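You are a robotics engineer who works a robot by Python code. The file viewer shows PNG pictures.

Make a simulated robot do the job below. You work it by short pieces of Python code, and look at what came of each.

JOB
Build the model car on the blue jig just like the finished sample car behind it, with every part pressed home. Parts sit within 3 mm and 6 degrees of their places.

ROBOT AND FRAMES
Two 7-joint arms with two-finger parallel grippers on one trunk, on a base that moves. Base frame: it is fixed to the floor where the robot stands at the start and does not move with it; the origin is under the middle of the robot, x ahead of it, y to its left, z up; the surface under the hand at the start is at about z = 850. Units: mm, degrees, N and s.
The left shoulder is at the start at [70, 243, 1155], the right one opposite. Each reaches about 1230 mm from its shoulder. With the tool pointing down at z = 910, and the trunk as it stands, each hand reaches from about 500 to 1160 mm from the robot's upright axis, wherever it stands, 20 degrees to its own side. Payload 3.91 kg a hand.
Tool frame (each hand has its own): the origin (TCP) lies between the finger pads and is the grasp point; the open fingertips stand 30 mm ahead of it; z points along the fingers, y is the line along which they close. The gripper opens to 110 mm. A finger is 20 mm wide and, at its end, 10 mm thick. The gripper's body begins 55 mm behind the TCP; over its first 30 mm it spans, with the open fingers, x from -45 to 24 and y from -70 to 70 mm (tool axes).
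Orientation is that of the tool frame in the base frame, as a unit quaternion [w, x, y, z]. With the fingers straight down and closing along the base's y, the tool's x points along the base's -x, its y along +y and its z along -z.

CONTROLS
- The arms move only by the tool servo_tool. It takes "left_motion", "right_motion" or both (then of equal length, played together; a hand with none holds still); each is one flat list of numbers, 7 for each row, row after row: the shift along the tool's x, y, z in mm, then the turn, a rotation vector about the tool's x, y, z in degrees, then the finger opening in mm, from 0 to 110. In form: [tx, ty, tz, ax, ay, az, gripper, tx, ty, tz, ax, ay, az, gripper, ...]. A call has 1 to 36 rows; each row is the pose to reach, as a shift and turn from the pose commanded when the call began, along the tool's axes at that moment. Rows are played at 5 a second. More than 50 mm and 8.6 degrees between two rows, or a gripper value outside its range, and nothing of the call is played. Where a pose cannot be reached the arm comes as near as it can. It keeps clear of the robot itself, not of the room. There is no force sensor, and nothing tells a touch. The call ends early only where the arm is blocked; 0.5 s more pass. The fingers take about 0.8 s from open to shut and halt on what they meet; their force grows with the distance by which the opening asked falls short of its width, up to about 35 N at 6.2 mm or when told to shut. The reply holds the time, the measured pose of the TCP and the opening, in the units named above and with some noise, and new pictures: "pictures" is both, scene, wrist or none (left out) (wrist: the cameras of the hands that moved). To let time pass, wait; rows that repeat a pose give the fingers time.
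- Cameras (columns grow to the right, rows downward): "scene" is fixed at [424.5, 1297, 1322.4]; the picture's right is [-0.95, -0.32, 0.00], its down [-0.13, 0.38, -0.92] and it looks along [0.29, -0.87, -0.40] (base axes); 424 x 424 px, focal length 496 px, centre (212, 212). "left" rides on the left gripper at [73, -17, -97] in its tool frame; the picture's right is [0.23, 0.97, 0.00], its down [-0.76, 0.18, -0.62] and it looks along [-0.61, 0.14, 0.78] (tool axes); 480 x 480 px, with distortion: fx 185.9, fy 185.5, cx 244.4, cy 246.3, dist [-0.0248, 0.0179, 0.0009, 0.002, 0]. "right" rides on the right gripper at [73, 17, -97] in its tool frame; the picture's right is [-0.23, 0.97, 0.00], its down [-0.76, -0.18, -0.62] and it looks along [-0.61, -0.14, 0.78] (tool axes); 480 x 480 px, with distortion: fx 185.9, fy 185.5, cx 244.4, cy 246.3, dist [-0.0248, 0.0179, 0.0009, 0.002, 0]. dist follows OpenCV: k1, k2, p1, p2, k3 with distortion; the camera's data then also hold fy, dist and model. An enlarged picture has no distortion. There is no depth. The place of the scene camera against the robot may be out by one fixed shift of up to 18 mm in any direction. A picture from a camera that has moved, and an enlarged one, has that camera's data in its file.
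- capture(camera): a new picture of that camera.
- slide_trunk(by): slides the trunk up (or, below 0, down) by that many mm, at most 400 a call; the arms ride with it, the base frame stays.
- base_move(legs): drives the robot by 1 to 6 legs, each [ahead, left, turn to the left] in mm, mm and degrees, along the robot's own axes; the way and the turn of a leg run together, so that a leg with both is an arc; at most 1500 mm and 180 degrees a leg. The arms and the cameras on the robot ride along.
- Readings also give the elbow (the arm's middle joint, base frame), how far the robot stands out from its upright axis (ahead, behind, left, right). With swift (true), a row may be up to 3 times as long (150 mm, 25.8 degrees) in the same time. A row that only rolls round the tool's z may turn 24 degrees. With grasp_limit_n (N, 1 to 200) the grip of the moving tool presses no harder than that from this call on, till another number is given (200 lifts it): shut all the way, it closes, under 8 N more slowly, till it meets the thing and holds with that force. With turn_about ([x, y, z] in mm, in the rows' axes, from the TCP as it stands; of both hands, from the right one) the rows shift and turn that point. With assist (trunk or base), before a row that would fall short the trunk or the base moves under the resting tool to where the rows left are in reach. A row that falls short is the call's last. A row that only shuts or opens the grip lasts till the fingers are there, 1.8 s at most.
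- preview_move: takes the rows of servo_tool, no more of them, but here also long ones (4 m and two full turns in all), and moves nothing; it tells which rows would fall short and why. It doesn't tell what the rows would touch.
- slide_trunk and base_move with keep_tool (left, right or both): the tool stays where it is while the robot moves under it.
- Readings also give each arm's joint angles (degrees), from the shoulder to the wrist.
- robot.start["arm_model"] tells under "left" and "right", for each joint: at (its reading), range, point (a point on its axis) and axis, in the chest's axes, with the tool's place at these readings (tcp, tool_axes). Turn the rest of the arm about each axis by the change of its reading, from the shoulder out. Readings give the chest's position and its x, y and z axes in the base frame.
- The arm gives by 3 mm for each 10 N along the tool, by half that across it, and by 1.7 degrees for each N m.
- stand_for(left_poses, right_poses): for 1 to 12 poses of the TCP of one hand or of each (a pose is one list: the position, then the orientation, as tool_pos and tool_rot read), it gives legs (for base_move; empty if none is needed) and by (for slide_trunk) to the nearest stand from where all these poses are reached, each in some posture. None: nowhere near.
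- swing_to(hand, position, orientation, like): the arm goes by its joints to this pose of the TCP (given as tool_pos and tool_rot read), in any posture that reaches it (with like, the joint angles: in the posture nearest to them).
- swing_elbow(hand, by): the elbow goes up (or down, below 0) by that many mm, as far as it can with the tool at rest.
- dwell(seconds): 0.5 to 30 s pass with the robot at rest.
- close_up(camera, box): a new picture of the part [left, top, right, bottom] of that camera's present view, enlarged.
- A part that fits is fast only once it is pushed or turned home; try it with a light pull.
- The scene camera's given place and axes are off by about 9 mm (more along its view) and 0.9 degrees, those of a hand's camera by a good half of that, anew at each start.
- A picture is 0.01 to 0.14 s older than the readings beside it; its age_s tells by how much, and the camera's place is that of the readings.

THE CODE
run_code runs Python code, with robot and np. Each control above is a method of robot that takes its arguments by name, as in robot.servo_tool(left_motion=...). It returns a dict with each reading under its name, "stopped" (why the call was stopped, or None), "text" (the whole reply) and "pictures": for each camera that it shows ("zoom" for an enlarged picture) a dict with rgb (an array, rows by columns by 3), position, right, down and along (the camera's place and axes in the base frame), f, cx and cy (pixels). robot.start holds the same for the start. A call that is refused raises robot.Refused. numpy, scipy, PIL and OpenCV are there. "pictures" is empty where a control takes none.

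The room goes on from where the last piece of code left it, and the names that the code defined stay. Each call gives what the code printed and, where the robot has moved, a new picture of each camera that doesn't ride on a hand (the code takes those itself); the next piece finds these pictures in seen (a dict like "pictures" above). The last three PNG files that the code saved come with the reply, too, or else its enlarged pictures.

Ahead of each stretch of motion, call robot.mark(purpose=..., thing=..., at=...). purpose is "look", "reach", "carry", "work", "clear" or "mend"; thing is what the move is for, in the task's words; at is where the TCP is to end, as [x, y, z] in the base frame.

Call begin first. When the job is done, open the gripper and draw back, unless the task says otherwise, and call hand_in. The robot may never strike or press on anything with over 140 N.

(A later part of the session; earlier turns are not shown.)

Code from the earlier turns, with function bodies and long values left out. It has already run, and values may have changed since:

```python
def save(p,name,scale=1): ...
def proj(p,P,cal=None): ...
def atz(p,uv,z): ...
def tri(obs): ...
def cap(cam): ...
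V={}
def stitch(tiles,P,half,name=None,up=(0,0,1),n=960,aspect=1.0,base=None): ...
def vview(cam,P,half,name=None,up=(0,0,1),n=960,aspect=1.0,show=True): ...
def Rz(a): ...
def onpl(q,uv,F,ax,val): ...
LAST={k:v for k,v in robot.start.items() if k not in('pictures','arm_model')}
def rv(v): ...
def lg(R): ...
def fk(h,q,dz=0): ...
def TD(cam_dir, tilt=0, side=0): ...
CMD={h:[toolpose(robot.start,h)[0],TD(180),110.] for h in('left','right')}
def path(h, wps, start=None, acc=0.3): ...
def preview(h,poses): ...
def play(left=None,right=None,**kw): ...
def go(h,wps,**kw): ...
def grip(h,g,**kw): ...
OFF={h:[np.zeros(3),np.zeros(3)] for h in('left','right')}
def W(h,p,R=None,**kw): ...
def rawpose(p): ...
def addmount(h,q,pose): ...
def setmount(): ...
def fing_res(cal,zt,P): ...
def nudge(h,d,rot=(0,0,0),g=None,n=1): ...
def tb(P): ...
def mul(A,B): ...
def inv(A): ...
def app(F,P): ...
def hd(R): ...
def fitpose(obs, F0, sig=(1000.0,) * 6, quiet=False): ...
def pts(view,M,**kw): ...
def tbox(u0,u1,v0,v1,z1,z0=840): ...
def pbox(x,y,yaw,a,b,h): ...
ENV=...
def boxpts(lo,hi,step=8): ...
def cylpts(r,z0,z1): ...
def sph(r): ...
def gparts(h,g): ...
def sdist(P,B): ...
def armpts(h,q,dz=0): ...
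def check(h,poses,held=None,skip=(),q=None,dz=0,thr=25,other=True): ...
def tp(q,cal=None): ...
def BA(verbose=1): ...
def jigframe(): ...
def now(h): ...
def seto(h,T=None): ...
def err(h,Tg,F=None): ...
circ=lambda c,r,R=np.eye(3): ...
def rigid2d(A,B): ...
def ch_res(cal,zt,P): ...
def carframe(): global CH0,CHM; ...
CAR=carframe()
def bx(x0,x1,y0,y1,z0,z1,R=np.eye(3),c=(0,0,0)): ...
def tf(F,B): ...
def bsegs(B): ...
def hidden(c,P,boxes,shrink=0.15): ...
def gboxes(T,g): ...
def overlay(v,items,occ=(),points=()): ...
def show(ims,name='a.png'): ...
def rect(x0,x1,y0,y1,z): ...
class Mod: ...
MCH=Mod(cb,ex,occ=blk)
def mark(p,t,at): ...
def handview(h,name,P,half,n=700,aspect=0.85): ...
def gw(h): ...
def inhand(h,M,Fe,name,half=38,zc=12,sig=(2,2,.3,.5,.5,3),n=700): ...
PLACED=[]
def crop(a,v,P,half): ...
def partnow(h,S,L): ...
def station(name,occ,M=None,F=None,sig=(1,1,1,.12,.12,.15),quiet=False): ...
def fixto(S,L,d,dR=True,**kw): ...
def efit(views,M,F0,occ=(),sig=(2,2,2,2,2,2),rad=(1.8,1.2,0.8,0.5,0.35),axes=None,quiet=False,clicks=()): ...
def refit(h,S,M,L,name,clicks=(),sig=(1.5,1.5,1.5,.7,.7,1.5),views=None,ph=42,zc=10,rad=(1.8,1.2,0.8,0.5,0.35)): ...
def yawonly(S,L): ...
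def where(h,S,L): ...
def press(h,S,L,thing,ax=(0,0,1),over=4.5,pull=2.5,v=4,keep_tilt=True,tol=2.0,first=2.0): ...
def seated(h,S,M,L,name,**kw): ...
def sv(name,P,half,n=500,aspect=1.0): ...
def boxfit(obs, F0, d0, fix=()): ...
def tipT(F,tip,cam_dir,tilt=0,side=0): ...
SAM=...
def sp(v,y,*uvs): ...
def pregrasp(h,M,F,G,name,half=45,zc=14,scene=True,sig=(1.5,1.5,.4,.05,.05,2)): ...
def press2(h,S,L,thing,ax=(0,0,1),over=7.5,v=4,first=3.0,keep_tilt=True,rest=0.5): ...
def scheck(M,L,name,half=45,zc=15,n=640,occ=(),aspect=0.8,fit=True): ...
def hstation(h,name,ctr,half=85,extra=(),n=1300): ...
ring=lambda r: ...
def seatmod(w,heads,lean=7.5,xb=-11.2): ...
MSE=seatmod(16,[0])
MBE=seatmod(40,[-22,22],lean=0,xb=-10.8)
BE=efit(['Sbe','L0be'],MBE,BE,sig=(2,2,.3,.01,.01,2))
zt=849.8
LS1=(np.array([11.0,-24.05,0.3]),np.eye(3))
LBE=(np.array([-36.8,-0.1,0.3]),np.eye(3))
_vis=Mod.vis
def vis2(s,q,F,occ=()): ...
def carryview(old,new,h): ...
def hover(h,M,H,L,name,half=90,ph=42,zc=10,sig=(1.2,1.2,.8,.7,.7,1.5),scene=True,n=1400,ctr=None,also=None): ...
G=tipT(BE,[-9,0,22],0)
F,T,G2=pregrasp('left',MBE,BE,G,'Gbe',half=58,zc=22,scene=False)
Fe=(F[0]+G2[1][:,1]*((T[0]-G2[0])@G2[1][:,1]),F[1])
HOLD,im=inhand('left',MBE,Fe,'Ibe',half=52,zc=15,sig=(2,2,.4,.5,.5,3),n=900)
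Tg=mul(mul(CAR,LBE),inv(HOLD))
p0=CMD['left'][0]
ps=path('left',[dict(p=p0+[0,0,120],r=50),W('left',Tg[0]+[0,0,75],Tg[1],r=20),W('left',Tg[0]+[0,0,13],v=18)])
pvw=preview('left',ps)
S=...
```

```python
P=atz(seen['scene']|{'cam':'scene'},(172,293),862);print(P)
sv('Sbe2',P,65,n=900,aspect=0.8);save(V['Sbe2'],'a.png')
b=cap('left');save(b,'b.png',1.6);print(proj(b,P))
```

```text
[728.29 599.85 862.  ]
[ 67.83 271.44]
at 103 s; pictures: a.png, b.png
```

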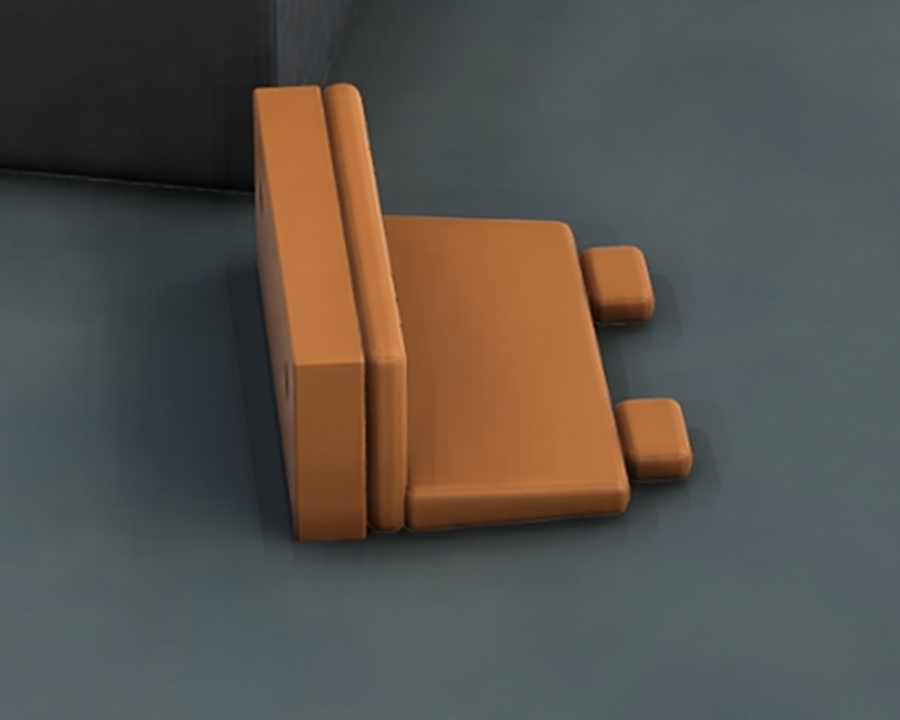

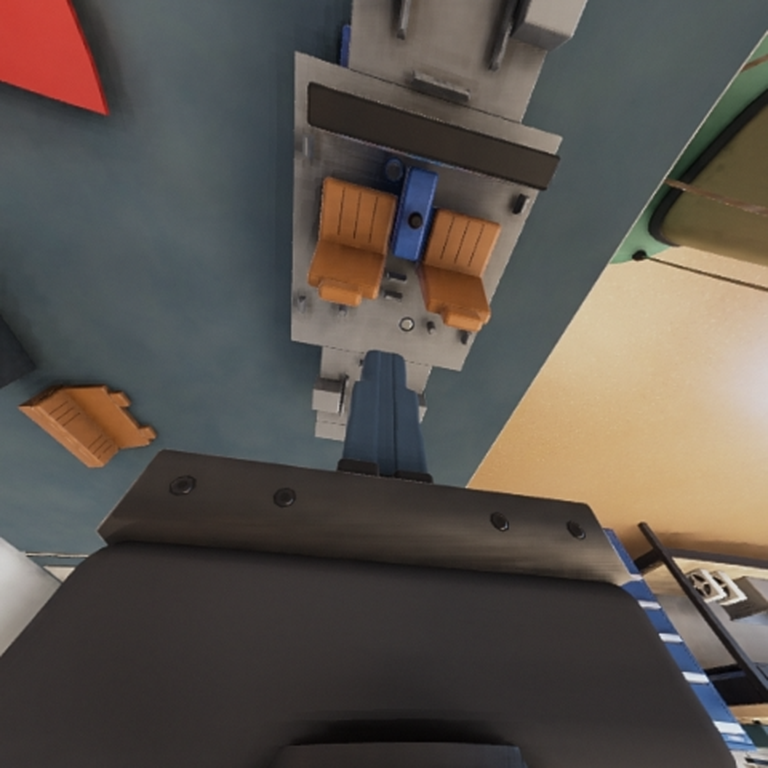

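```python
vview('left',P,65,'Lbe2',n=700,aspect=0.7,show=False)
def lying(ps):return Rz(ps)@np.array([[0,0,1],[0,-1,0],[1,0,0.]])   # x up, z toward heading ps
F0=(np.array([745,606,zt+15]),lying(205))
BE2=fitpose([('Sbe2',(15,1,0)*np.array([1,40,1]),(295,365)),('Sbe2',(15,40,9.6),(362,362)),('Sbe2',(-15,40,0),(299,541)),('Sbe2',(-15,40,9.6),(366,539)),('Sbe2',(15,-40,0),(253,89)),('Sbe2',(15,-40,9.6),(321,86))],F0,sig=(30,30,.3,3,3,30))
MBE2=Mod([bx(-15,15,-40,40,0,9.6)],occ=MBE.boxes[1:],sil=False)
BE2=efit(['Sbe2','Lbe2'],MBE2,BE2,sig=(2,2,.4,2,2,2));print(BE2[0],BE2[1])
show([overlay('Sbe2',[(MBE2,BE2)])[50:600,200:750],overlay('Lbe2',[(MBE2,BE2)])])
G=tipT(BE2,[-4,0,9.3],180,-45);print(G[0],G[1])
ENV['bench']=tf(BE2,bx(-15,15,-40,40,0,58))
p0=CMD['left'][0]
OFF['left']=[np.array([-2.0,-1.2,0.8]),np.zeros(3)]
ps=path('left',[dict(p=p0+[0,0,50],r=30),W('left',G[0]+[-35,-17,75],G[1],g=96,r=35),W('left',G[0],v=22)])
q=check('left',ps,skip=('bench','chassis','chplate'),thr=30);print(preview('left',ps))
BU=(np.array([655,635,zt]),Rz(210))
G3=tipT(BU,[-4,0,9.3],180,-45)
def rollpath(h,start,end,mid_up,turn,n=24):
    p0,R0,g=start;p1,R1=end;Rm=R0@rv([0,0,turn]);dr=lg(R1@Rm.T);out=[]
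    for k in range(1,n+1):
        u=k/n;s=u-np.sin(2*np.pi*u)/(2*np.pi)*0.25
        out.append((p0+(p1-p0)*s+[0,0,mid_up*np.sin(np.pi*s)],rv(dr*s)@R0@rv([0,0,turn*s]),g))
    return out
for turn in(180,-180):
    a=path('left',[dict(p=ps[-1][0]+[0,0,35],v=25)],start=(ps[-1][0],ps[-1][1],80))
    b=rollpath('left',a[-1],(G3[0]+[0,0,30],G3[1]),25,turn,29)
    check('left',a+b,app(mul(inv(G),BE2),MBE.pts()),skip=('bench',),q=q,thr=30)
```

```text
fit [755.27 601.21 864.67] yaw 2.39 tilt [-50.16 -27.69] d [10.27 -4.79 -0.13 -0.    0.54  3.9 ] sd [0.26 0.51 0.31 0.21 0.31 0.17]
 res [1.7 2.5 4.2 2.3 2.  2.2]
efit d [ 0.73 -1.07 -0.04  0.26 -0.66  0.2 ] sd [0.07 0.12 0.09 0.2  0.28 0.15] n [412, 293] med [0.08, 0.01]
[756.01 600.15 864.63] [[-0.   -0.49 -0.87]
 [-0.    0.87 -0.49]
 [ 1.    0.   -0.  ]]
[729.31 585.24 881.73] [[-0.62 -0.49  0.62]
 [-0.34  0.87  0.35]
 [-0.71  0.   -0.7 ]]
left 19 rows; ik err 0.1 q end [ 56.  80. -69. 114.  36. -65.  77.] {'fing-table': (2.0, 18), 'cam-table': (17.8, 18), 'fing-ped': (-0.1, 18), 'fing-s2B': (28.5, 0), 'fing-s1B': (28.5, 0)}
every row is in reach
left 32 rows; ik err 0.1 q end [  61.   92.  -75.  123.   38.  -61. -102.] {'fing-table': (10.8, 0), 'cam-table': (26.5, 0), 'held-table': (3.3, 0), 'fing-ped': (7.6, 0), 'held-ped': (19.1, 2), 'fing-sample': (29.0, 2)}
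left 32 rows; ik err 0.2 q end [ 20.   8.  36. 123.   1. -99. 172.] {'fing-table': (10.8, 0), 'cam-table': (26.5, 0), 'held-table': (3.3, 0), 'arm-table': (-78.2, 31), 'fing-ped': (7.6, 0), 'held-ped': (19.1, 2), 'fing-sample': (29.0, 2), 'arm-chassis': (-22.4, 31)}
at 103 s; pictures: scene, a.png
```

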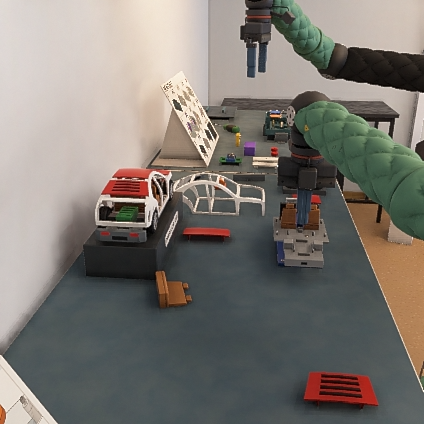

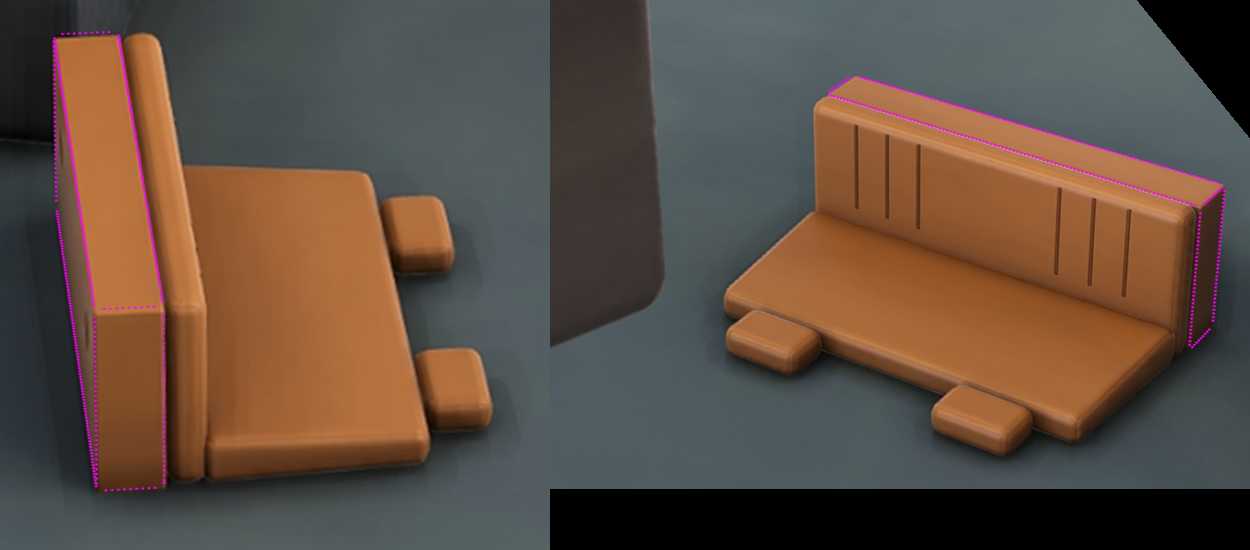

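```python
print(tb(tri([(V['S0mid'],(370,686)),(V['L0mid'],(316,432))])[0]),tb(atz(V['L0mid'],(316,432),zt)))
ENV['table']=tbox(470,1070,-900,1300,850,700)
G=tipT(BE2,[-2.5,0.5,9.6],180,-45)
ps=path('left',[dict(p=p0+[0,0,50],r=30),W('left',G[0]+[-40,-20,75],G[1],g=88,r=35),W('left',G[0]+[-8,-4,28],v=22)])
check('left',ps+path('left',[W('left',G[0])],start=ps[-1]),skip=('bench','chassis','chplate'),thr=30)
mark('mend','rear bench',G[0]);play(left=ps)
F,T,G2=pregrasp('left',MBE2,BE2,G,'Gbe',half=62,zc=10,sig=(.4,2,2,2,.3,.3))
```

```text
[881.22 364.86 850.75] [882.94 364.73 849.8 ]
left 21 rows; ik err 0.2 q end [ 56.  80. -69. 115.  36. -65.  77.] {'fing-table': (4.9, 20), 'cam-table': (20.6, 20), 'fing-ped': (4.1, 20), 'fing-s2B': (28.5, 0), 'fing-s1B': (28.5, 0)}
left t 106.8 pos [722.4 579.5 909.5] d [-0.4  -3.22 -0.93] drot [-0.01  0.32  0.24] grip 88.0 q [58.4, 81.7, -67.4, 118.3, 37.8, -68.9, 76.2] elb [173.8, 772.0, 1104.3]
efit d [-0.24 -1.01  0.8   0.31 -0.01  0.04] sd [0.3  0.71 1.21 1.07 0.3  0.26] n [114] med [0.0]
tool - grasp in tool axes [-12.98  -0.06 -24.9 ] rot [-0.1   0.35  0.18]
at 107 s; pictures: scene, a.png
```

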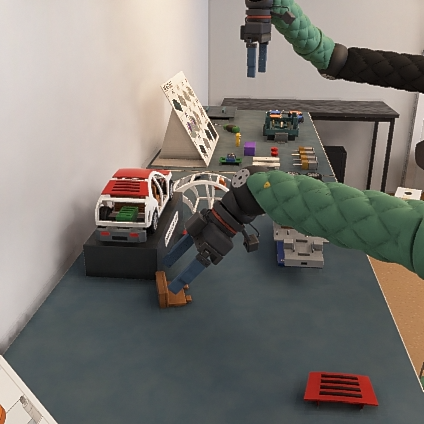

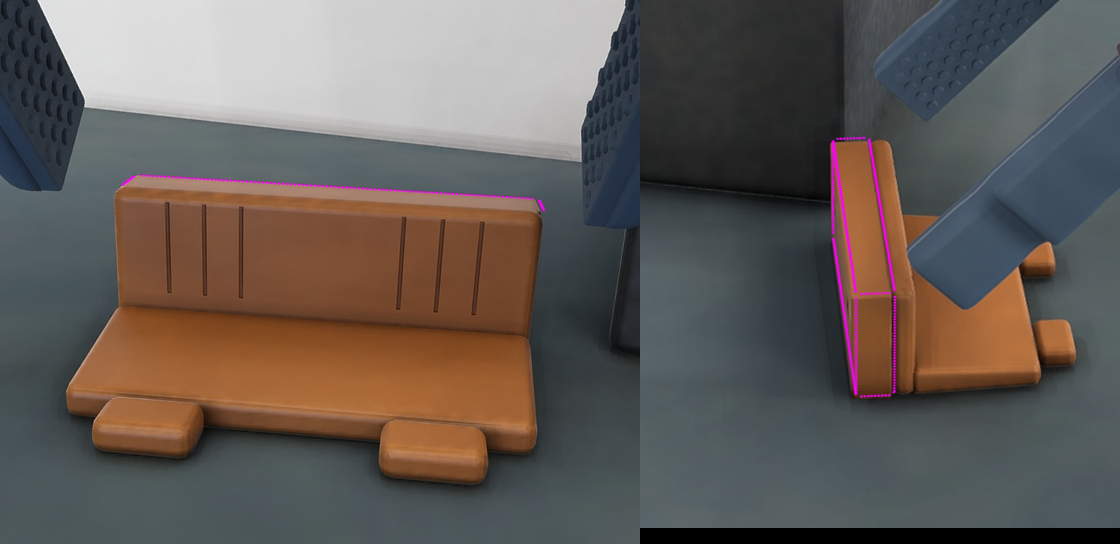

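```python
seto('left',T);OFF['left'][0]=0.5*(OFF['left'][0]+np.array([-1.5,-1.8,0]))
Gm=(0.5*(G2[0]+G[0]),G[1])
go('left',[W('left',Gm[0],Gm[1],v=12)])
grip('left',0,grasp_limit_n=22)
T=now('left');HOLD=mul(inv(T),BE2);print(HOLD[0],mul(inv(G),BE2)[0])
handview('left','Ibe',app(BE2,[0,0,15]),58,n=700);sv('Ibes',app(BE2,[0,0,15]),45,n=560)
show([V['Ibe']['rgb'],overlay('Ibes',[(MBE2,BE2)],gboxes(T,80))])
```

```text
left t 107.9 pos [728.4 584.8 885.1] d [-1.84 -2.36  1.65] drot [ 0.03  0.27 -0.04] grip 88.0 q [56.5, 80.9, -68.1, 116.6, 35.5, -66.2, 77.1] elb [178.0, 771.8, 1101.0]
left t 109.4 pos [728.3 584.7 884.9] d [-1.94 -2.46  1.45] drot [-0.08  0.25 -0.08] grip 79.6 q [56.4, 81.0, -68.1, 116.6, 35.4, -66.1, 77.2] elb [178.0, 771.8, 1101.0]
[-8.77 -0.93 37.03] [-8.56 -0.5  35.02]
at 109 s; pictures: scene, a.png
```

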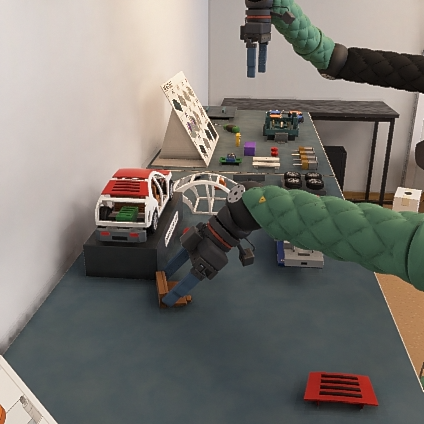

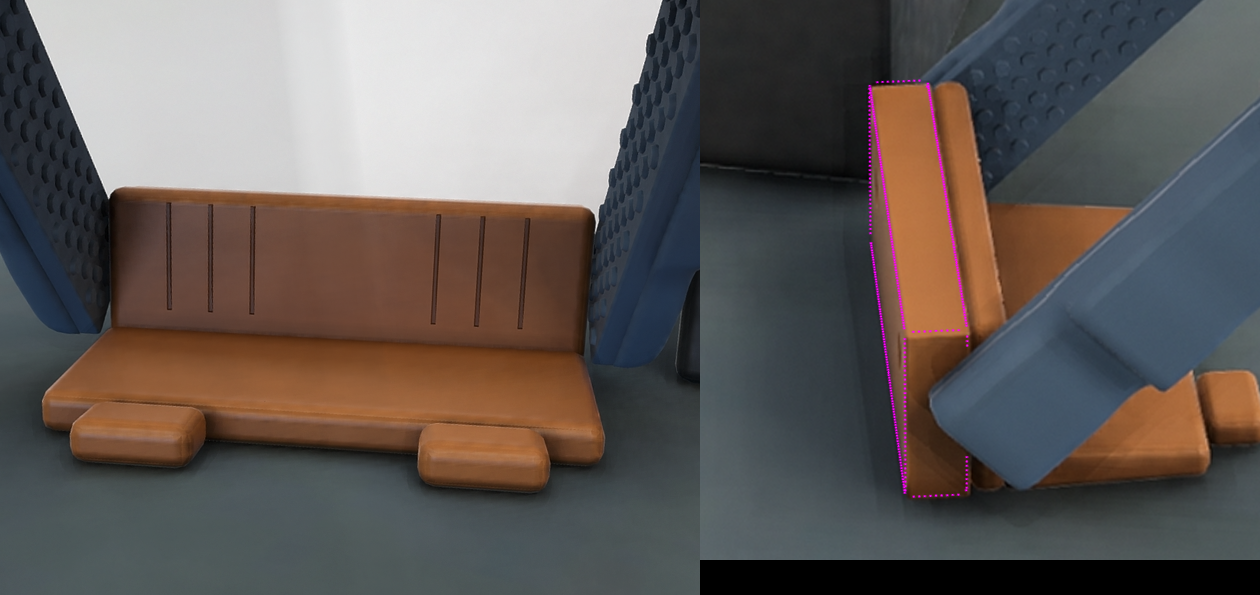

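```python
HOLD=(np.array([-8.7,0,36.6]),HOLD[1])
Tg=mul(BU,inv(HOLD));del ENV['bench']
p0=CMD['left'][0]
a=path('left',[dict(p=p0+[-8,-2,32],v=25)])
w=W('left',Tg[0]+[0,0,8],Tg[1])
b=rollpath('left',a[-1],(w['p'],w['R']),45,180,29)
check('left',a+b,app(HOLD,MBE.pts()),thr=30);print([round(sdist(app((p,R),app(HOLD,MBE.pts())),ENV['table']).min()) for p,R,g in a+b]);pvw=preview('left',a+b);print(pvw)
if pvw.startswith('every'):
    play(left=a+b)
    T=now('left');Fp=mul(T,HOLD);handview('left','Ibe2',app(Fp,[0,0,20]),58,n=700);sv('Ibes2',app(Fp,[0,0,20]),55,n=560)
    occ=gboxes(T,80);F=efit(['Ibe2','Ibes2'],MBE,Fp,occ,sig=(2,2,2,2,2,2),axes=Fp[1]);print(F[0],lg(F[1]@BU[1].T))
    show([overlay(v,[(MBE,F)],occ) for v in('Ibe2','Ibes2')])
```

```text
left 32 rows; ik err 0.3 q end [  59.   92.  -75.  123.   36.  -60. -100.] {'fing-table': (11.6, 31), 'cam-table': (27.8, 0), 'held-table': (2.8, 0), 'held-ped': (19.4, 0)}
[3, 19, 27, 29, 30, 32, 34, 35, 35, 36, 37, 37, 37, 38, 37, 37, 37, 36, 34, 33, 31, 29, 27, 25, 23, 21, 19, 16, 14, 12, 10, 8]
every row is in reach
left t 116.3 pos [638.7 625.2 889.8] d [-0.86 -2.18 -0.42] drot [ 0.13  0.1  -0.25] grip 79.6 q [53.7, 92.5, -69.7, 123.9, 35.5, -60.6, -99.7] elb [87.7, 781.8, 1154.6]
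efit d [ 0.73 -4.6   4.16  0.37  0.73  0.1 ] sd [0.06 0.56 0.32 0.58 1.08 0.09] n [113, 150] med [0.01, 0.09]
[652.95 640.82 861.99] [ 0.24 -1.1  -0.41]
at 116 s; pictures: scene, a.png
```

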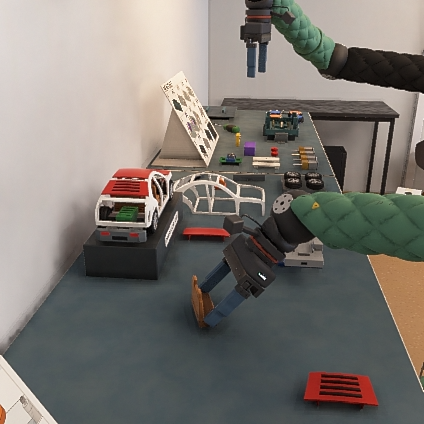

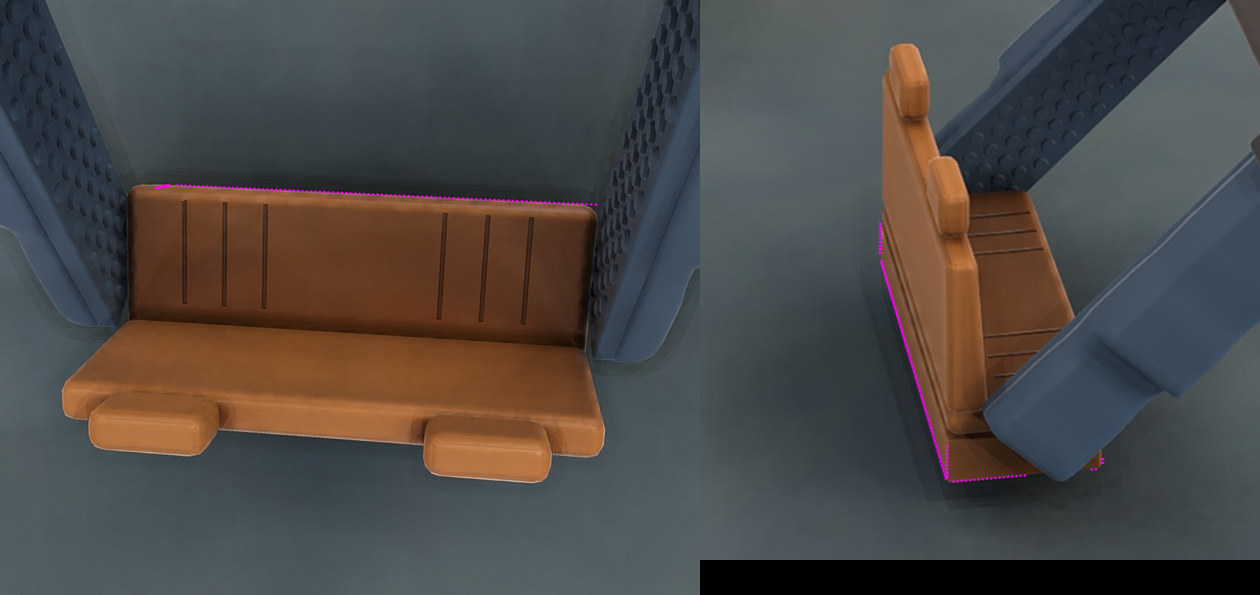

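```python
play(left=nudge('left',[0,0,-9.0],n=3));T=now('left');print(mul(T,HOLD)[0])
grip('left',94)
sv('Sbe3',app(BU,[0,0,20]),55,n=700);occ=gboxes(now('left'),94)
Fp=mul(T,HOLD);BU2=efit(['Sbe3'],MBE,(np.r_[Fp[0][:2],zt],Rz(hd(Fp[1]))),occ,sig=(2,2,.1,.01,.01,2));print(BU2[0],hd(BU2[1]))
G=tipT(BU2,[-14.5,0,3.0],180)
OFF['left']=[np.array([-1.6,-1.8,0.6]),np.zeros(3)]
Gm=tipT(BU2,[-9,0,11],180,-25)
ps=path('left',[W('left',Gm[0],Gm[1],r=60),W('left',G[0],G[1])])
check('left',ps,thr=30);print([round(min(sdist(app((p+OFF['left'][0],R),P_),ENV['table']).min() for P_ in gparts('left',94).values()),1) for p,R,g in ps])
show([overlay('Sbe3',[(MBE,BU2)],occ)])
```

```text
left t 117.3 pos [638.1 625.3 883. ] d [-1.46 -2.08  1.78] drot [ 0.04  0.08 -0.04] grip 79.6 q [53.1, 92.3, -70.0, 123.7, 34.6, -60.2, -98.8] elb [88.1, 784.6, 1154.6]
[654.13 635.96 850.12]
left t 117.9 pos [639.2 626.4 881. ] d [-0.36 -0.98 -0.22] drot [-0.09  0.16 -0.07] grip 93.6 q [53.1, 92.3, -70.0, 123.6, 34.7, -60.2, -98.8] elb [87.8, 784.1, 1156.8]
efit d [-0.62  0.64 -0.    0.    0.   -0.06] sd [0.12 0.23 0.1  0.01 0.01 0.13] n [142] med [0.0]
[653.52 636.6  849.8 ] -150.34803726935843
left 9 rows; ik err 0.2 q end [  60.   80.  -64.  100.   85.  -87. -132.] {'fing-table': (2.8, 8)}
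[np.float64(3.6), np.float64(3.9), np.float64(4.7), np.float64(5.3), np.float64(4.9), np.float64(3.8), np.float64(3.1), np.float64(2.9), np.float64(2.8)]
at 118 s; pictures: scene, a.png
```

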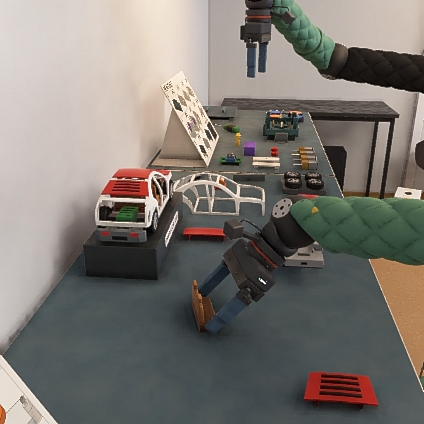

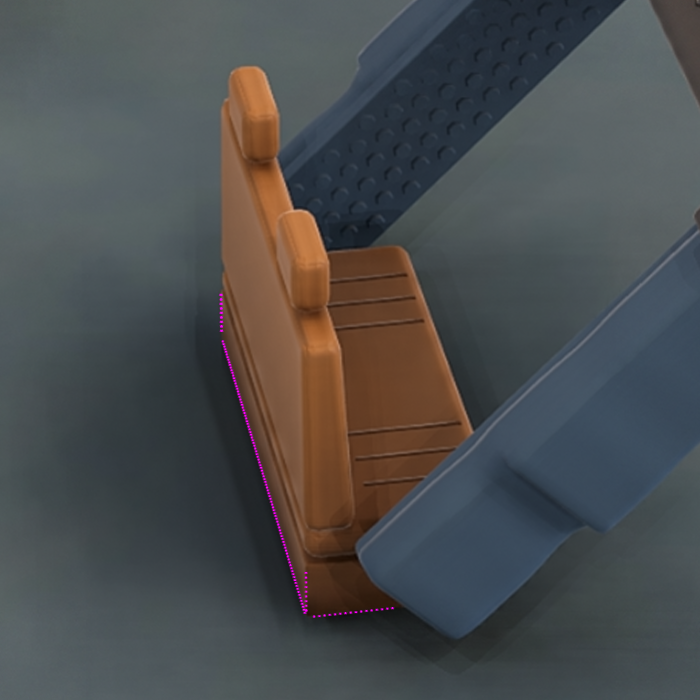

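```python
mark('mend','rear bench',G[0]);play(left=ps)
F,T,G2=pregrasp('left',MBE,BU2,G,'Gbe',half=58,zc=22)
```

```text
left t 120.3 pos [666.5 643.7 882.9] d [-1.22 -1.87  0.7 ] drot [-0.06  0.22 -0.22] grip 93.6 q [65.9, 81.9, -71.1, 102.0, 85.4, -85.6, -130.8] elb [174.9, 774.8, 1118.6]
efit d [ 0.14  0.49  0.13  0.    0.   -0.02] sd [0.19 0.13 0.3  0.05 0.05 0.13] n [134] med [0.0]
tool - grasp in tool axes [ 0.43 -1.42 -0.31] rot [ 0.09 -0.07  0.25]
at 120 s; pictures: scene, a.png
```

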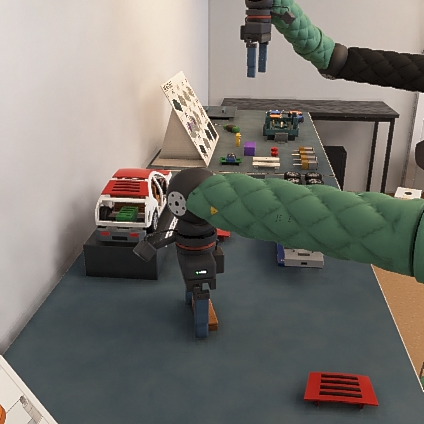

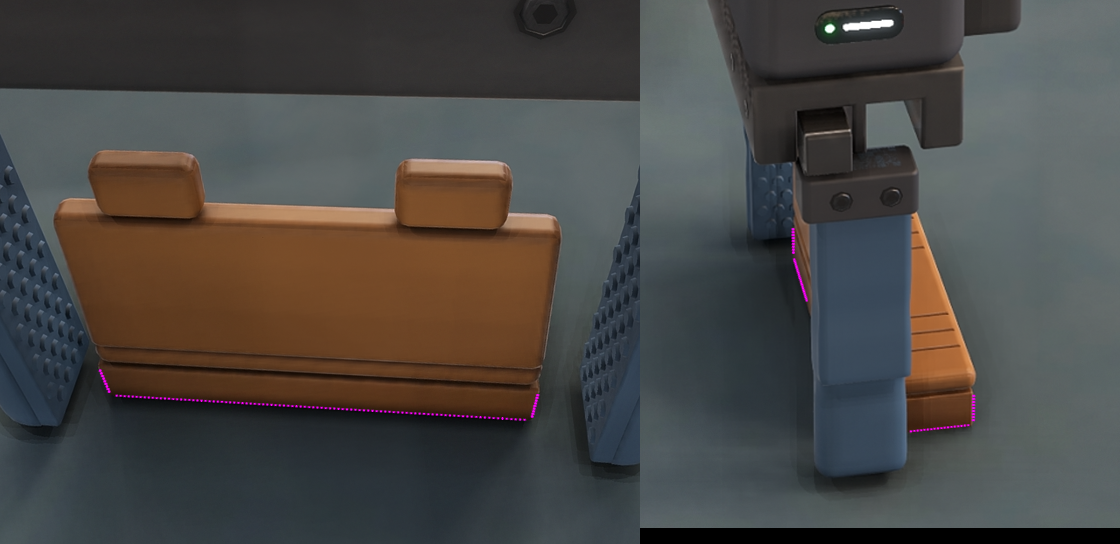

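```python
grip('left',0,grasp_limit_n=28)
Fe=(F[0]+G2[1][:,1]*((T[0]-G2[0])@G2[1][:,1]),F[1])
HOLD,im=inhand('left',MBE,Fe,'Ibe',half=52,zc=15,sig=(2,2,.4,.5,.5,3),n=900)
Tg=mul(mul(CAR,LBE),inv(HOLD))
OFF['left']=[np.array([-2.1,-1.3,0.7]),np.zeros(3)]
p0=CMD['left'][0]
ps=path('left',[dict(p=p0+[0,0,105],r=50),W('left',Tg[0]+[0,0,62],Tg[1],r=25),W('left',Tg[0]+[0,0,13],v=18)])
check('left',ps,app(HOLD,MBE.pts()));pvw=preview('left',ps);print(pvw)
if pvw.startswith('every'):
    mark('carry','rear bench',Tg[0]);play(left=ps)
    S=hover('left',MBE,HOLD,LBE,'Hbe',half=95,ph=58,zc=18,ctr=[-60,0,5],sig=(1,1,1,1,.5,1),n=1200)
```

```text
left t 121.6 pos [666.1 644.  882.9] d [-1.62 -1.57  0.7 ] drot [-0.03  0.11 -0.22] grip 79.5 q [65.9, 81.9, -71.1, 102.0, 85.5, -85.5, -130.8] elb [177.2, 772.0, 1121.3]
efit d [ 0.77 -0.35  0.07  0.02  0.02  0.08] sd [0.26 0.3  0.39 0.5  0.5  0.33] n [104] med [0.0]
hold [-15.47   0.14  33.32] axes [  -0.5  -179.94    0.09]
left 17 rows; ik err 0.2 q end [ 69.  78. -69. 133.  87. -93. -23.] {'fing-table': (12.7, 0), 'held-table': (9.4, 0), 'fing-jigb': (15.9, 16), 'held-jigb': (12.6, 16), 'fing-chassis': (2.6, 16), 'held-chassis': (-0.7, 16), 'fing-chplate': (6.6, 16), 'held-chplate': (3.3, 16), 'held-s2P': (17.8, 16), 'held-s2B': (13.6, 16), 'held-s1P': (17.8, 16), 'held-s1B': (13.6, 16)}
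every row is in reach
left t 125.5 pos [532.8 378.5 948.3] d [-2.2  -0.65  1.12] drot [-0.17 -0.15 -0.28] grip 79.5 q [69.3, 78.2, -68.8, 134.4, 87.3, -93.2, -22.6] elb [207.4, 762.4, 1113.9]
efit d [-0.98 -0.26  0.36  0.01  0.02  0.05] sd [0.12 0.1  0.24 0.11 0.1  0.05] n [324] med [0.09]
efit d [-0.55 -0.21  0.87 -0.05  0.06 -0.  ] sd [0.08 0.41 0.15 0.17 0.5  0.19] n [100, 99] med [0.0, 0.0]
PART err in car frame [-0.81  0.03 13.54] rot [-0.04 -0.08 -0.31] | off [-1.87 -0.9   0.33] hold [-14.93  -0.08  32.45]
at 125 s; pictures: scene, a.png
```

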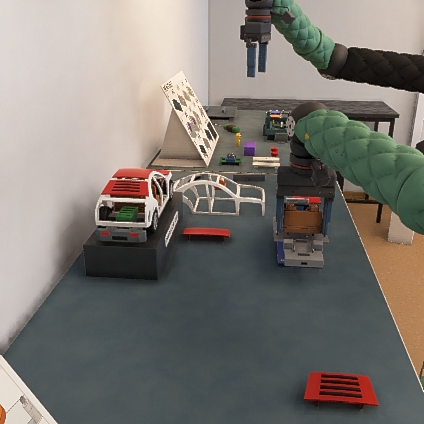

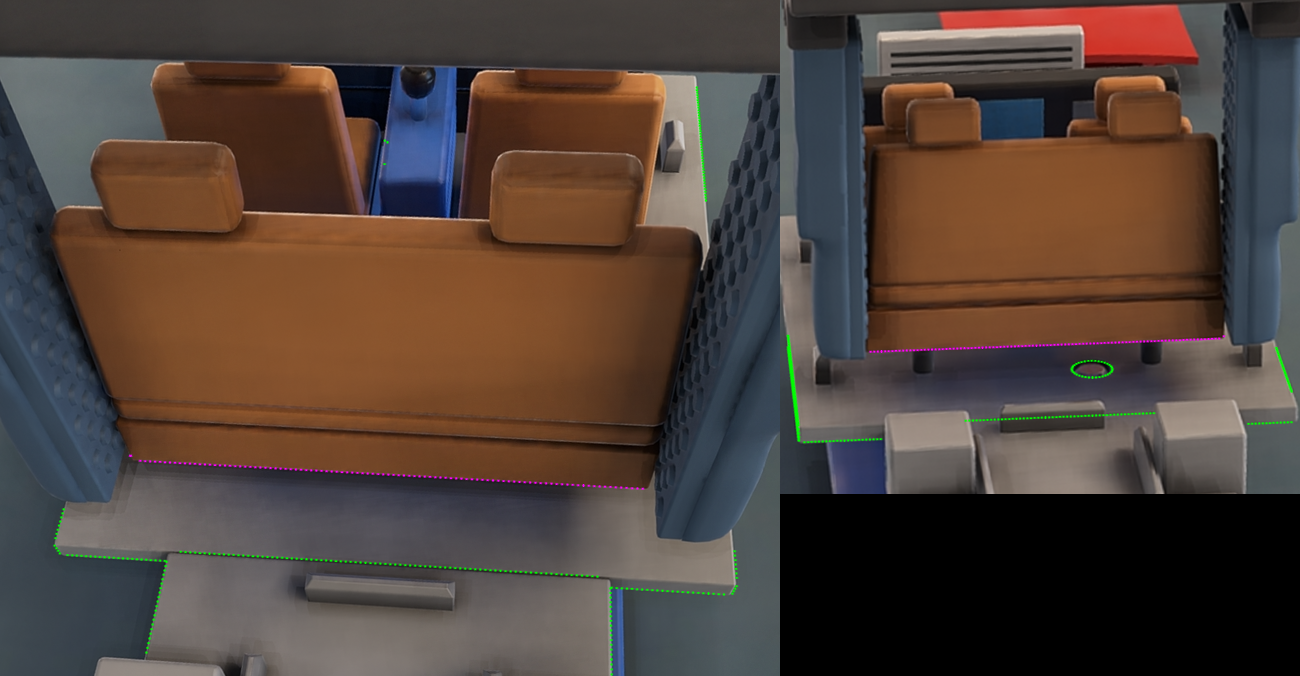

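```python
print([onpl(V['Sbe2'],u,BE2,2,0) for u in[(287,381),(262,202),(295,365),(299,541)]])
press2('left',S,LBE,'rear bench',first=2.5)
S2=hover('left',MBE,S['H'],LBE,'Cbe',half=95,ph=58,zc=18,ctr=[-60,0,5],sig=(1,1,1,1,.5,1),n=1000)
```

```text
[array([ 1.72, 23.89,  0.  ]), array([  3.18, -25.11,   0.  ]), array([14.23, 40.21,  0.  ]), array([-12.19,  44.42,   0.  ])]
left t 127.5 pos [534.1 376.9 934.6] d [-0.97 -1.44  1.45] drot [-0.26 -0.08 -0.11] grip 79.5 q [68.0, 78.0, -69.2, 134.3, 86.0, -92.2, -22.1] elb [211.6, 764.2, 1114.2]
  part by camera pose [-0.74  0.28  0.37] by reading [0.79 0.81 0.65] give [-0.71  0.23  0.89]
efit d [-1.2  -0.03  0.57  0.02  0.05 -0.05] sd [0.11 0.11 0.23 0.11 0.1  0.06] n [301] med [0.11]
efit d [-0.17  0.38  0.37 -0.08  0.02 -0.12] sd [0.08 0.25 0.15 0.19 0.5  0.2 ] n [100, 101] med [0.01, 0.02]
PART err in car frame [0.28 0.66 0.14] rot [-0.1  -0.06  0.04] | off [-1.55 -1.29  0.6 ] hold [-14.75   0.3   32.08]
at 128 s; pictures: scene, a.png
```

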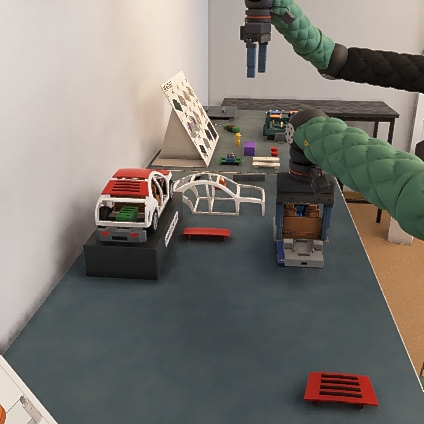

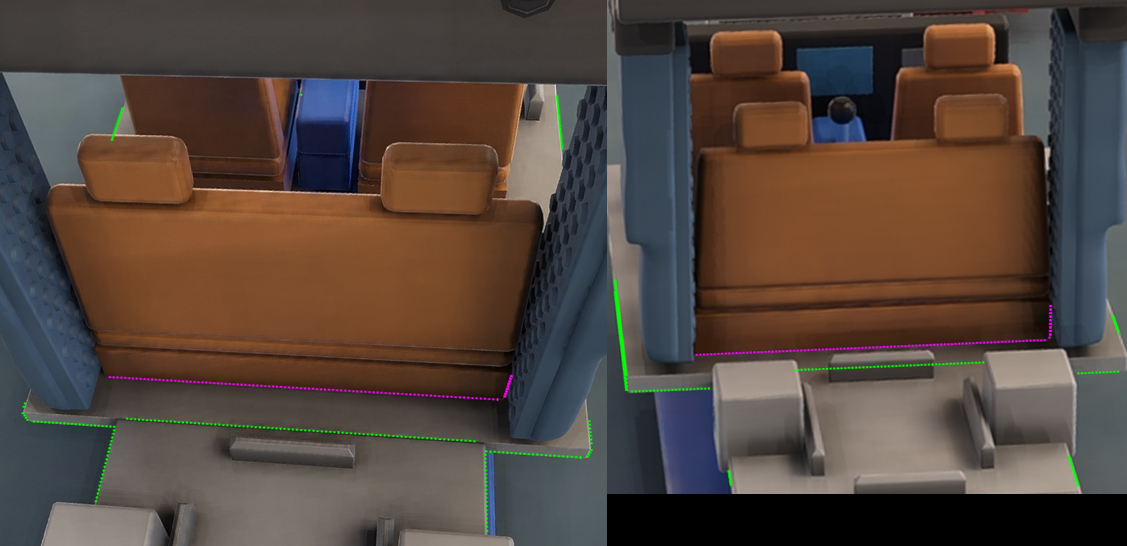

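```python
PLACED.append((MBE,LBE));ENV['beP']=tf(CAR,bx(-52,-21.5,-40,40,0,16));ENV['beB']=tf(CAR,bx(-52,-44,-40,40,15,58))
cW=app(SAM,[-65,-275,110]);Pw=app(SAM,[[30,24.4+12*np.cos(a),30+12*np.sin(a)] for a in np.arange(0,6.2,.5)])
for cd in(165,170,175,180,185,190):
    for tilt in(25,30):
        R=TD(cd,tilt);p=cW-R@[84.5,-15.5,-100.6];print(cd,tilt,p,hidden(cW,Pw,gboxes((p,R),36),0).sum(),end=' | ')
    print()
vview('right',[830,0,865],40,'Ren',n=560,up=(1,0,0),show=False);vview('right',[1005,100,865],48,'Rba',n=560,up=(1,0,0),show=False)
stitch(V['L0r']['tiles'],[830,0,865],40,'L0en',n=480);sv('Sen',[830,0,865],40,n=480)
show([V[k]['rgb'] for k in('Ren','L0en','Sen')],'a.png');show([V['Rba']['rgb']],'b.png')
```

```text
165 25 [721.81 390.92 995.21] 0 | 165 30 [ 726.04  389.78 1005.8 ] 0 | 
170 25 [722.74 401.35 995.21] 0 | 170 30 [ 727.05  400.59 1005.8 ] 0 | 
175 25 [722.76 411.83 995.21] 0 | 175 30 [ 727.12  411.45 1005.8 ] 0 | 
180 25 [721.86 422.27 995.21] 13 | 180 30 [ 726.24  422.27 1005.8 ] 13 | 
185 25 [720.05 432.59 995.21] 13 | 185 30 [ 724.42  432.97 1005.8 ] 10 | 
190 25 [717.36 442.72 995.21] 0 | 190 30 [ 721.67  443.48 1005.8 ] 0 |
at 128 s; pictures: a.png, b.png
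```

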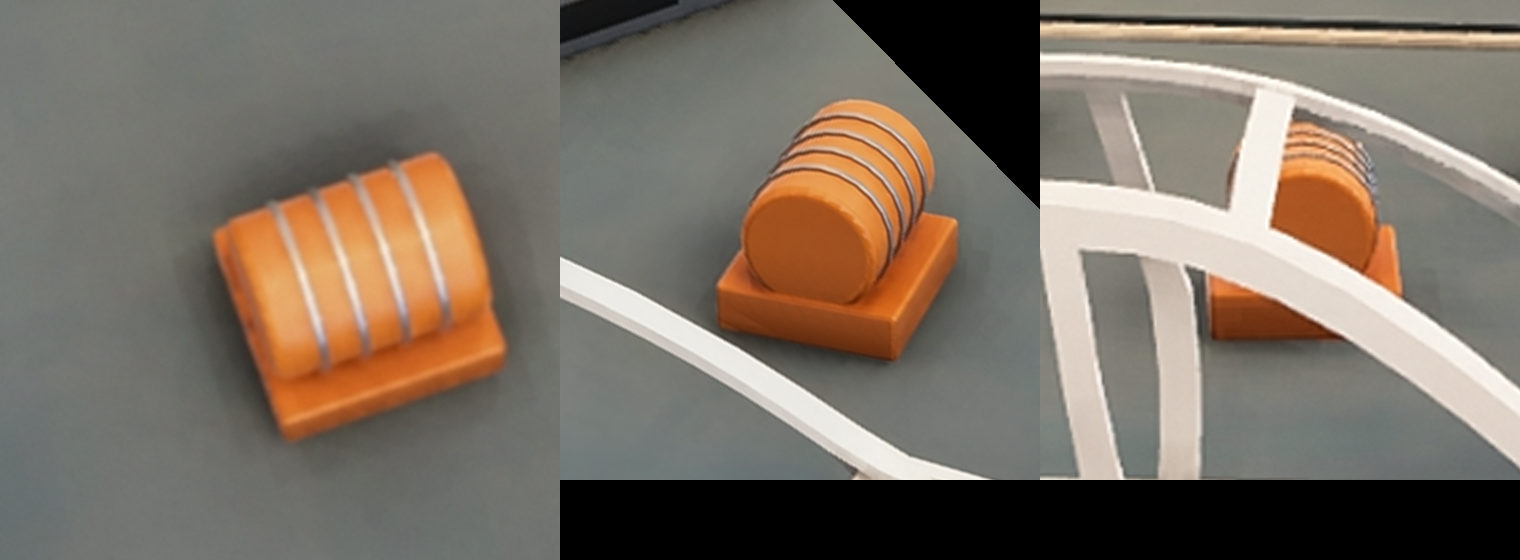

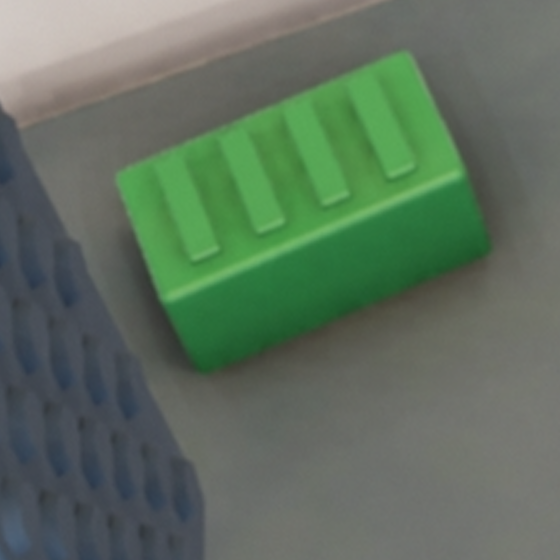

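```python
EN,d=boxfit([('Ren',(1,-1,1),(212,234)),('Ren',(1,1,1),(276,416)),('Ren',(1,1,0),(288,441)),('Ren',(-1,1,1),(503,345)),('Ren',(-1,1,0),(506,367)),('L0en',(1,-1,1),(157,287)),('L0en',(1,-1,0),(157,326)),('L0en',(1,1,1),(335,320)),('L0en',(1,1,0),(334,361)),('L0en',(-1,1,1),(398,218)),('L0en',(-1,1,0),(398,255))],(np.array([830,0,zt]),Rz(110)),np.array([17,17,10.]))
print([onpl(V['L0en'],u,EN,0,15.5) for u in[(250,185),(183,245),(315,250),(245,300)]])
BT,d=boxfit([('Rba',(1,-1,1),(115,175)),('Rba',(-1,-1,1),(409,50)),('Rba',(-1,1,1),(464,172)),('Rba',(1,1,1),(162,301)),('Rba',(1,1,0),(203,376)),('Rba',(-1,1,0),(492,250))],(np.array([1005,100,zt]),Rz(112)),np.array([28,17,24.]))
print(tb(BT[0]),tb(EN[0]))
```

```text
[830.82 -11.06 849.8 ] yaw 108.90 size [34.23 30.88  7.61] res [ 2.4 10.6  5.3  5.5  1.6  3.   3.8  4.4  5.8  4.4  4.9]
[array([15.5 ,  0.62, 29.37]), array([ 15.5 , -11.17,  15.28]), array([15.5 , 11.96, 19.18]), array([15.5 , -0.23,  6.76])]
[1021.9    96.68  849.8 ] yaw 107.88 size [55.63 30.76 22.8 ] res [0.5 2.1 1.4 1.8 2.5 1.5]
[1018.49 -127.68  849.8 ] [ 808.56 -191.33  849.8 ]
at 128 s; pictures: none, as the robot has not moved
```

```python
print(tb(atz(V['Rba'],(200,70),zt)))
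def ringx(x,r,zc):return np.array([[x,r*np.cos(a),zc+r*np.sin(a)] for a in np.linspace(0,2*np.pi,41)])
MEN=Mod([bx(-16.9,16.9,-15.9,15.9,0,7.8)],occ=[bx(-15.5,15.5,-12,12,12.5,24),bx(-15.5,15.5,-6,6,7,30),bx(-15.5,15.5,-9.3,9.3,9,27.6)])
MBT=Mod([bx(-27.8,27.8,-15.7,15.7,0,23)])
ENV['engine']=tf(EN,bx(-17,17,-16,16,0,31));ENV['batt']=tf(BT,bx(-28,28,-16,16,0,25))
LEN=(np.array([82.3,0,0.4]),np.eye(3));LBT=(np.array([-96.6,0,0.4]),np.eye(3))
RV=TD(172,25);pV=cW-RV@[84.5,-15.5,-100.6]
p0,R0c,_=CMD['left']
psL=path('left',[dict(p=p0+[0,0,75],r=30),W('left',pV,RV,g=36)],start=(p0,R0c,88))
qL=check('left',psL,skip=('chassis','chplate','jigb'))
sL=(CMD['left'],LAST['left_joint angles']);CMD['left']=list(psL[-1]);LAST['left_joint angles']=list(qL)
for nm,Fs,L_,M_,tip,cd,tl,g_ in(('engine',EN,LEN,MEN,[14.8,0,12],0,0,42),('engine',EN,LEN,MEN,[-14.8,0,12],0,0,42),('batt',BT,LBT,MBT,[0,0,12],90,12,70)):
    G=tipT(Fs,tip,cd,tl);print(nm,tip,cd)
    ps=path('right',[W('right',G[0]-75*G[1][:,2],G[1],g=g_,r=40),W('right',G[0],v=22)])
    q=check('right',ps,skip=(nm,'table'),thr=40)
    L2=L_ if (nm=='engine' and tip[0]<0) else (L_[0],Rz(180))
    Tg=mul(mul(CAR,L2),mul(inv(Fs),G))
    ps2=path('right',[dict(p=ps[-1][0]+[0,0,130],r=50),W('right',Tg[0]+[0,0,85],Tg[1],r=32),W('right',Tg[0],v=18)],start=(ps[-1][0],ps[-1][1],g_-14))
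    q=check('right',ps2,app(mul(inv(G),Fs),M_.pts()),skip=(nm,'chassis','chplate','jigb','table'),q=q,thr=40);print(fk('right',q)[2][3])
CMD['left'],LAST['left_joint angles']=sL
```

```text
[1070.06 -115.68  849.8 ]
left 15 rows; ik err 0.2 q end [ 70.  71. -65. 118.  72. -78.  38.] {'fing-s2B': (16.4, 6), 'fing-s1B': (23.1, 5), 'fing-beP': (3.7, 0), 'fing-beB': (3.7, 1)}
engine [14.8, 0, 12] 0
right 15 rows; ik err 0.3 q end [  75.   23.  -76.   88. -105.   97.  -46.] {'cam-body': (35.8, 14)}
right 19 rows; ik err 0.3 q end [  76.    2.  -79.  103. -102.  103.   -4.] {'held-bumpR': (32.4, 0), 'fing-shift': (21.1, 18), 'held-shift': (27.4, 18), 'fing-radP': (28.5, 17), 'held-radP': (6.8, 18), 'fing-dashP': (5.5, 18), 'held-dashP': (14.4, 18), 'fing-knob': (34.2, 18), 'fing-s2P': (31.5, 18), 'held-s2P': (39.4, 18), 'fing-s1P': (31.5, 18), 'held-s1P': (39.4, 18), 'hand-ohand': (27.6, 17)}
[ 595.5  -226.73 1026.46]
engine [-14.8, 0, 12] 0
right 15 rows; ik err 0.3 q end [  74.   25.  -75.   88. -104.   97.  -49.] {'cam-body': (37.2, 14), 'fing-bumpR': (19.0, 14)}
right 32 rows; ik err 126.4 q end [  99.   10. -101.  105.  -86.   80. -172.] {'fing-bumpR': (20.8, 0), 'held-bumpR': (32.4, 0), 'fing-shift': (21.1, 31), 'held-shift': (27.4, 30), 'fing-radP': (28.5, 31), 'held-radP': (6.8, 31), 'fing-dashP': (5.5, 31), 'held-dashP': (14.4, 29), 'fing-knob': (34.2, 31), 'fing-s2P': (31.5, 31), 'held-s2P': (39.4, 30), 'fing-s1P': (31.5, 31), 'held-s1P': (39.4, 30)}
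[ 602.93 -301.06 1227.74]
batt [0, 0, 12] 90
right 15 rows; ik err 0.3 q end [  80.    4.  -78.   51. -111.   82. -152.] {'fing-wall': (39.5, 14), 'palm-wall': (26.0, 14), 'fing-body': (35.9, 8), 'palm-body': (38.1, 14), 'cam-body': (14.8, 14)}
right 24 rows; ik err 0.3 q end [  78.  -14.  -84.   93. -113.  100.  -89.] {'palm-wall': (26.0, 0), 'held-wall': (35.3, 2), 'fing-sample': (11.8, 8), 'held-sample': (24.5, 9), 'cam-body': (23.8, 0), 'fing-s2B': (39.2, 15), 'held-s2B': (27.8, 15), 'fing-beP': (5.1, 23), 'held-beP': (16.8, 22), 'fing-beB': (1.6, 23), 'palm-beB': (32.4, 23), 'held-beB': (16.8, 23), 'hand-ohand': (1.9, 15), 'hand-oarm': (-10.9, 15), 'arm-ohand': (15.7, 15), 'arm-oarm': (21.9, 21)}
[ 574.35  -74.6  1054.88]
at 128 s; pictures: none, as the robot has not moved
```

```python
mark('clear','rear bench',CMD['left'][0]);grip('left',88,grasp_limit_n=200)
cW=app(SAM,[-52,-222,98]);pV=cW-RV@[84.5,-15.5,-100.6]
Pw=app(SAM,[[30,24.4+12*np.cos(a),30+12*np.sin(a)] for a in np.arange(0,6.2,.5)]);print(hidden(cW,Pw,gboxes((pV,RV),36),0).sum())
p0=CMD['left'][0]
psL=path('left',[dict(p=p0+[0,0,85],r=25),W('left',pV,RV,g=36)])
check('left',psL,skip=('chassis','chplate','jigb'),thr=30)
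G=tipT(EN,[14.8,0,12],0,0);OFF['right']=[np.array([-1,0,0.]),np.zeros(3)]
psR=path('right',[W('right',G[0]+[0,0,90],G[1],g=44,r=40),W('right',G[0]+[0,0,28],v=25)])
mark('reach','engine',G[0]);play(left=psL,right=psR)
vview('left',app(SAM,[28,10,32]),45,'LsamW',n=800,aspect=0.8)
F,T,G2=pregrasp('right',MEN,EN,G,'Gen',half=45,zc=14,sig=(3,3,.4,.05,.05,2))
```

```text
left t 128.3 pos [533.9 377.  934. ] d [-1.17 -1.34  0.85] drot [0.05 0.12 0.14] grip 88.4 q [68.0, 77.9, -69.2, 134.3, 85.9, -92.4, -22.0] elb [213.9, 763.5, 1108.0]
0
left 15 rows; ik err 0.3 q end [ 70.  66. -65. 111.  70. -78.  35.] {'fing-sample': (17.5, 14), 'fing-s2B': (19.2, 6), 'fing-s1B': (28.1, 5), 'fing-beP': (3.7, 0), 'fing-beB': (3.7, 1)}
left t 133.0 pos [778.7 404.1 982.5] d [-0.82 -1.72 -0.01] drot [-0.02 -0.12  0.13] grip 36.7 q [69.3, 66.6, -63.9, 112.7, 69.8, -78.8, 36.2] elb [305.9, 725.1, 1082.6]
right t 133.0 pos [825.8   0.4 922.3] d [-1.23 -2.54  2.5 ] drot [-0.16 -0.03 -0.09] grip 44.4 q [86.9, 25.5, -89.5, 91.0, -93.3, 88.8, -43.4] elb [573.9, -440.6, 1130.2]
efit d [ 0.04  1.23  0.09  0.   -0.    0.25] sd [0.18 0.06 0.35 0.05 0.05 0.3 ] n [178] med [0.07]
tool - grasp in tool axes [ -1.59  -1.03 -30.72] rot [-0.    0.    0.15]
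at 133 s; pictures: scene, LsamW.png, a.png
```

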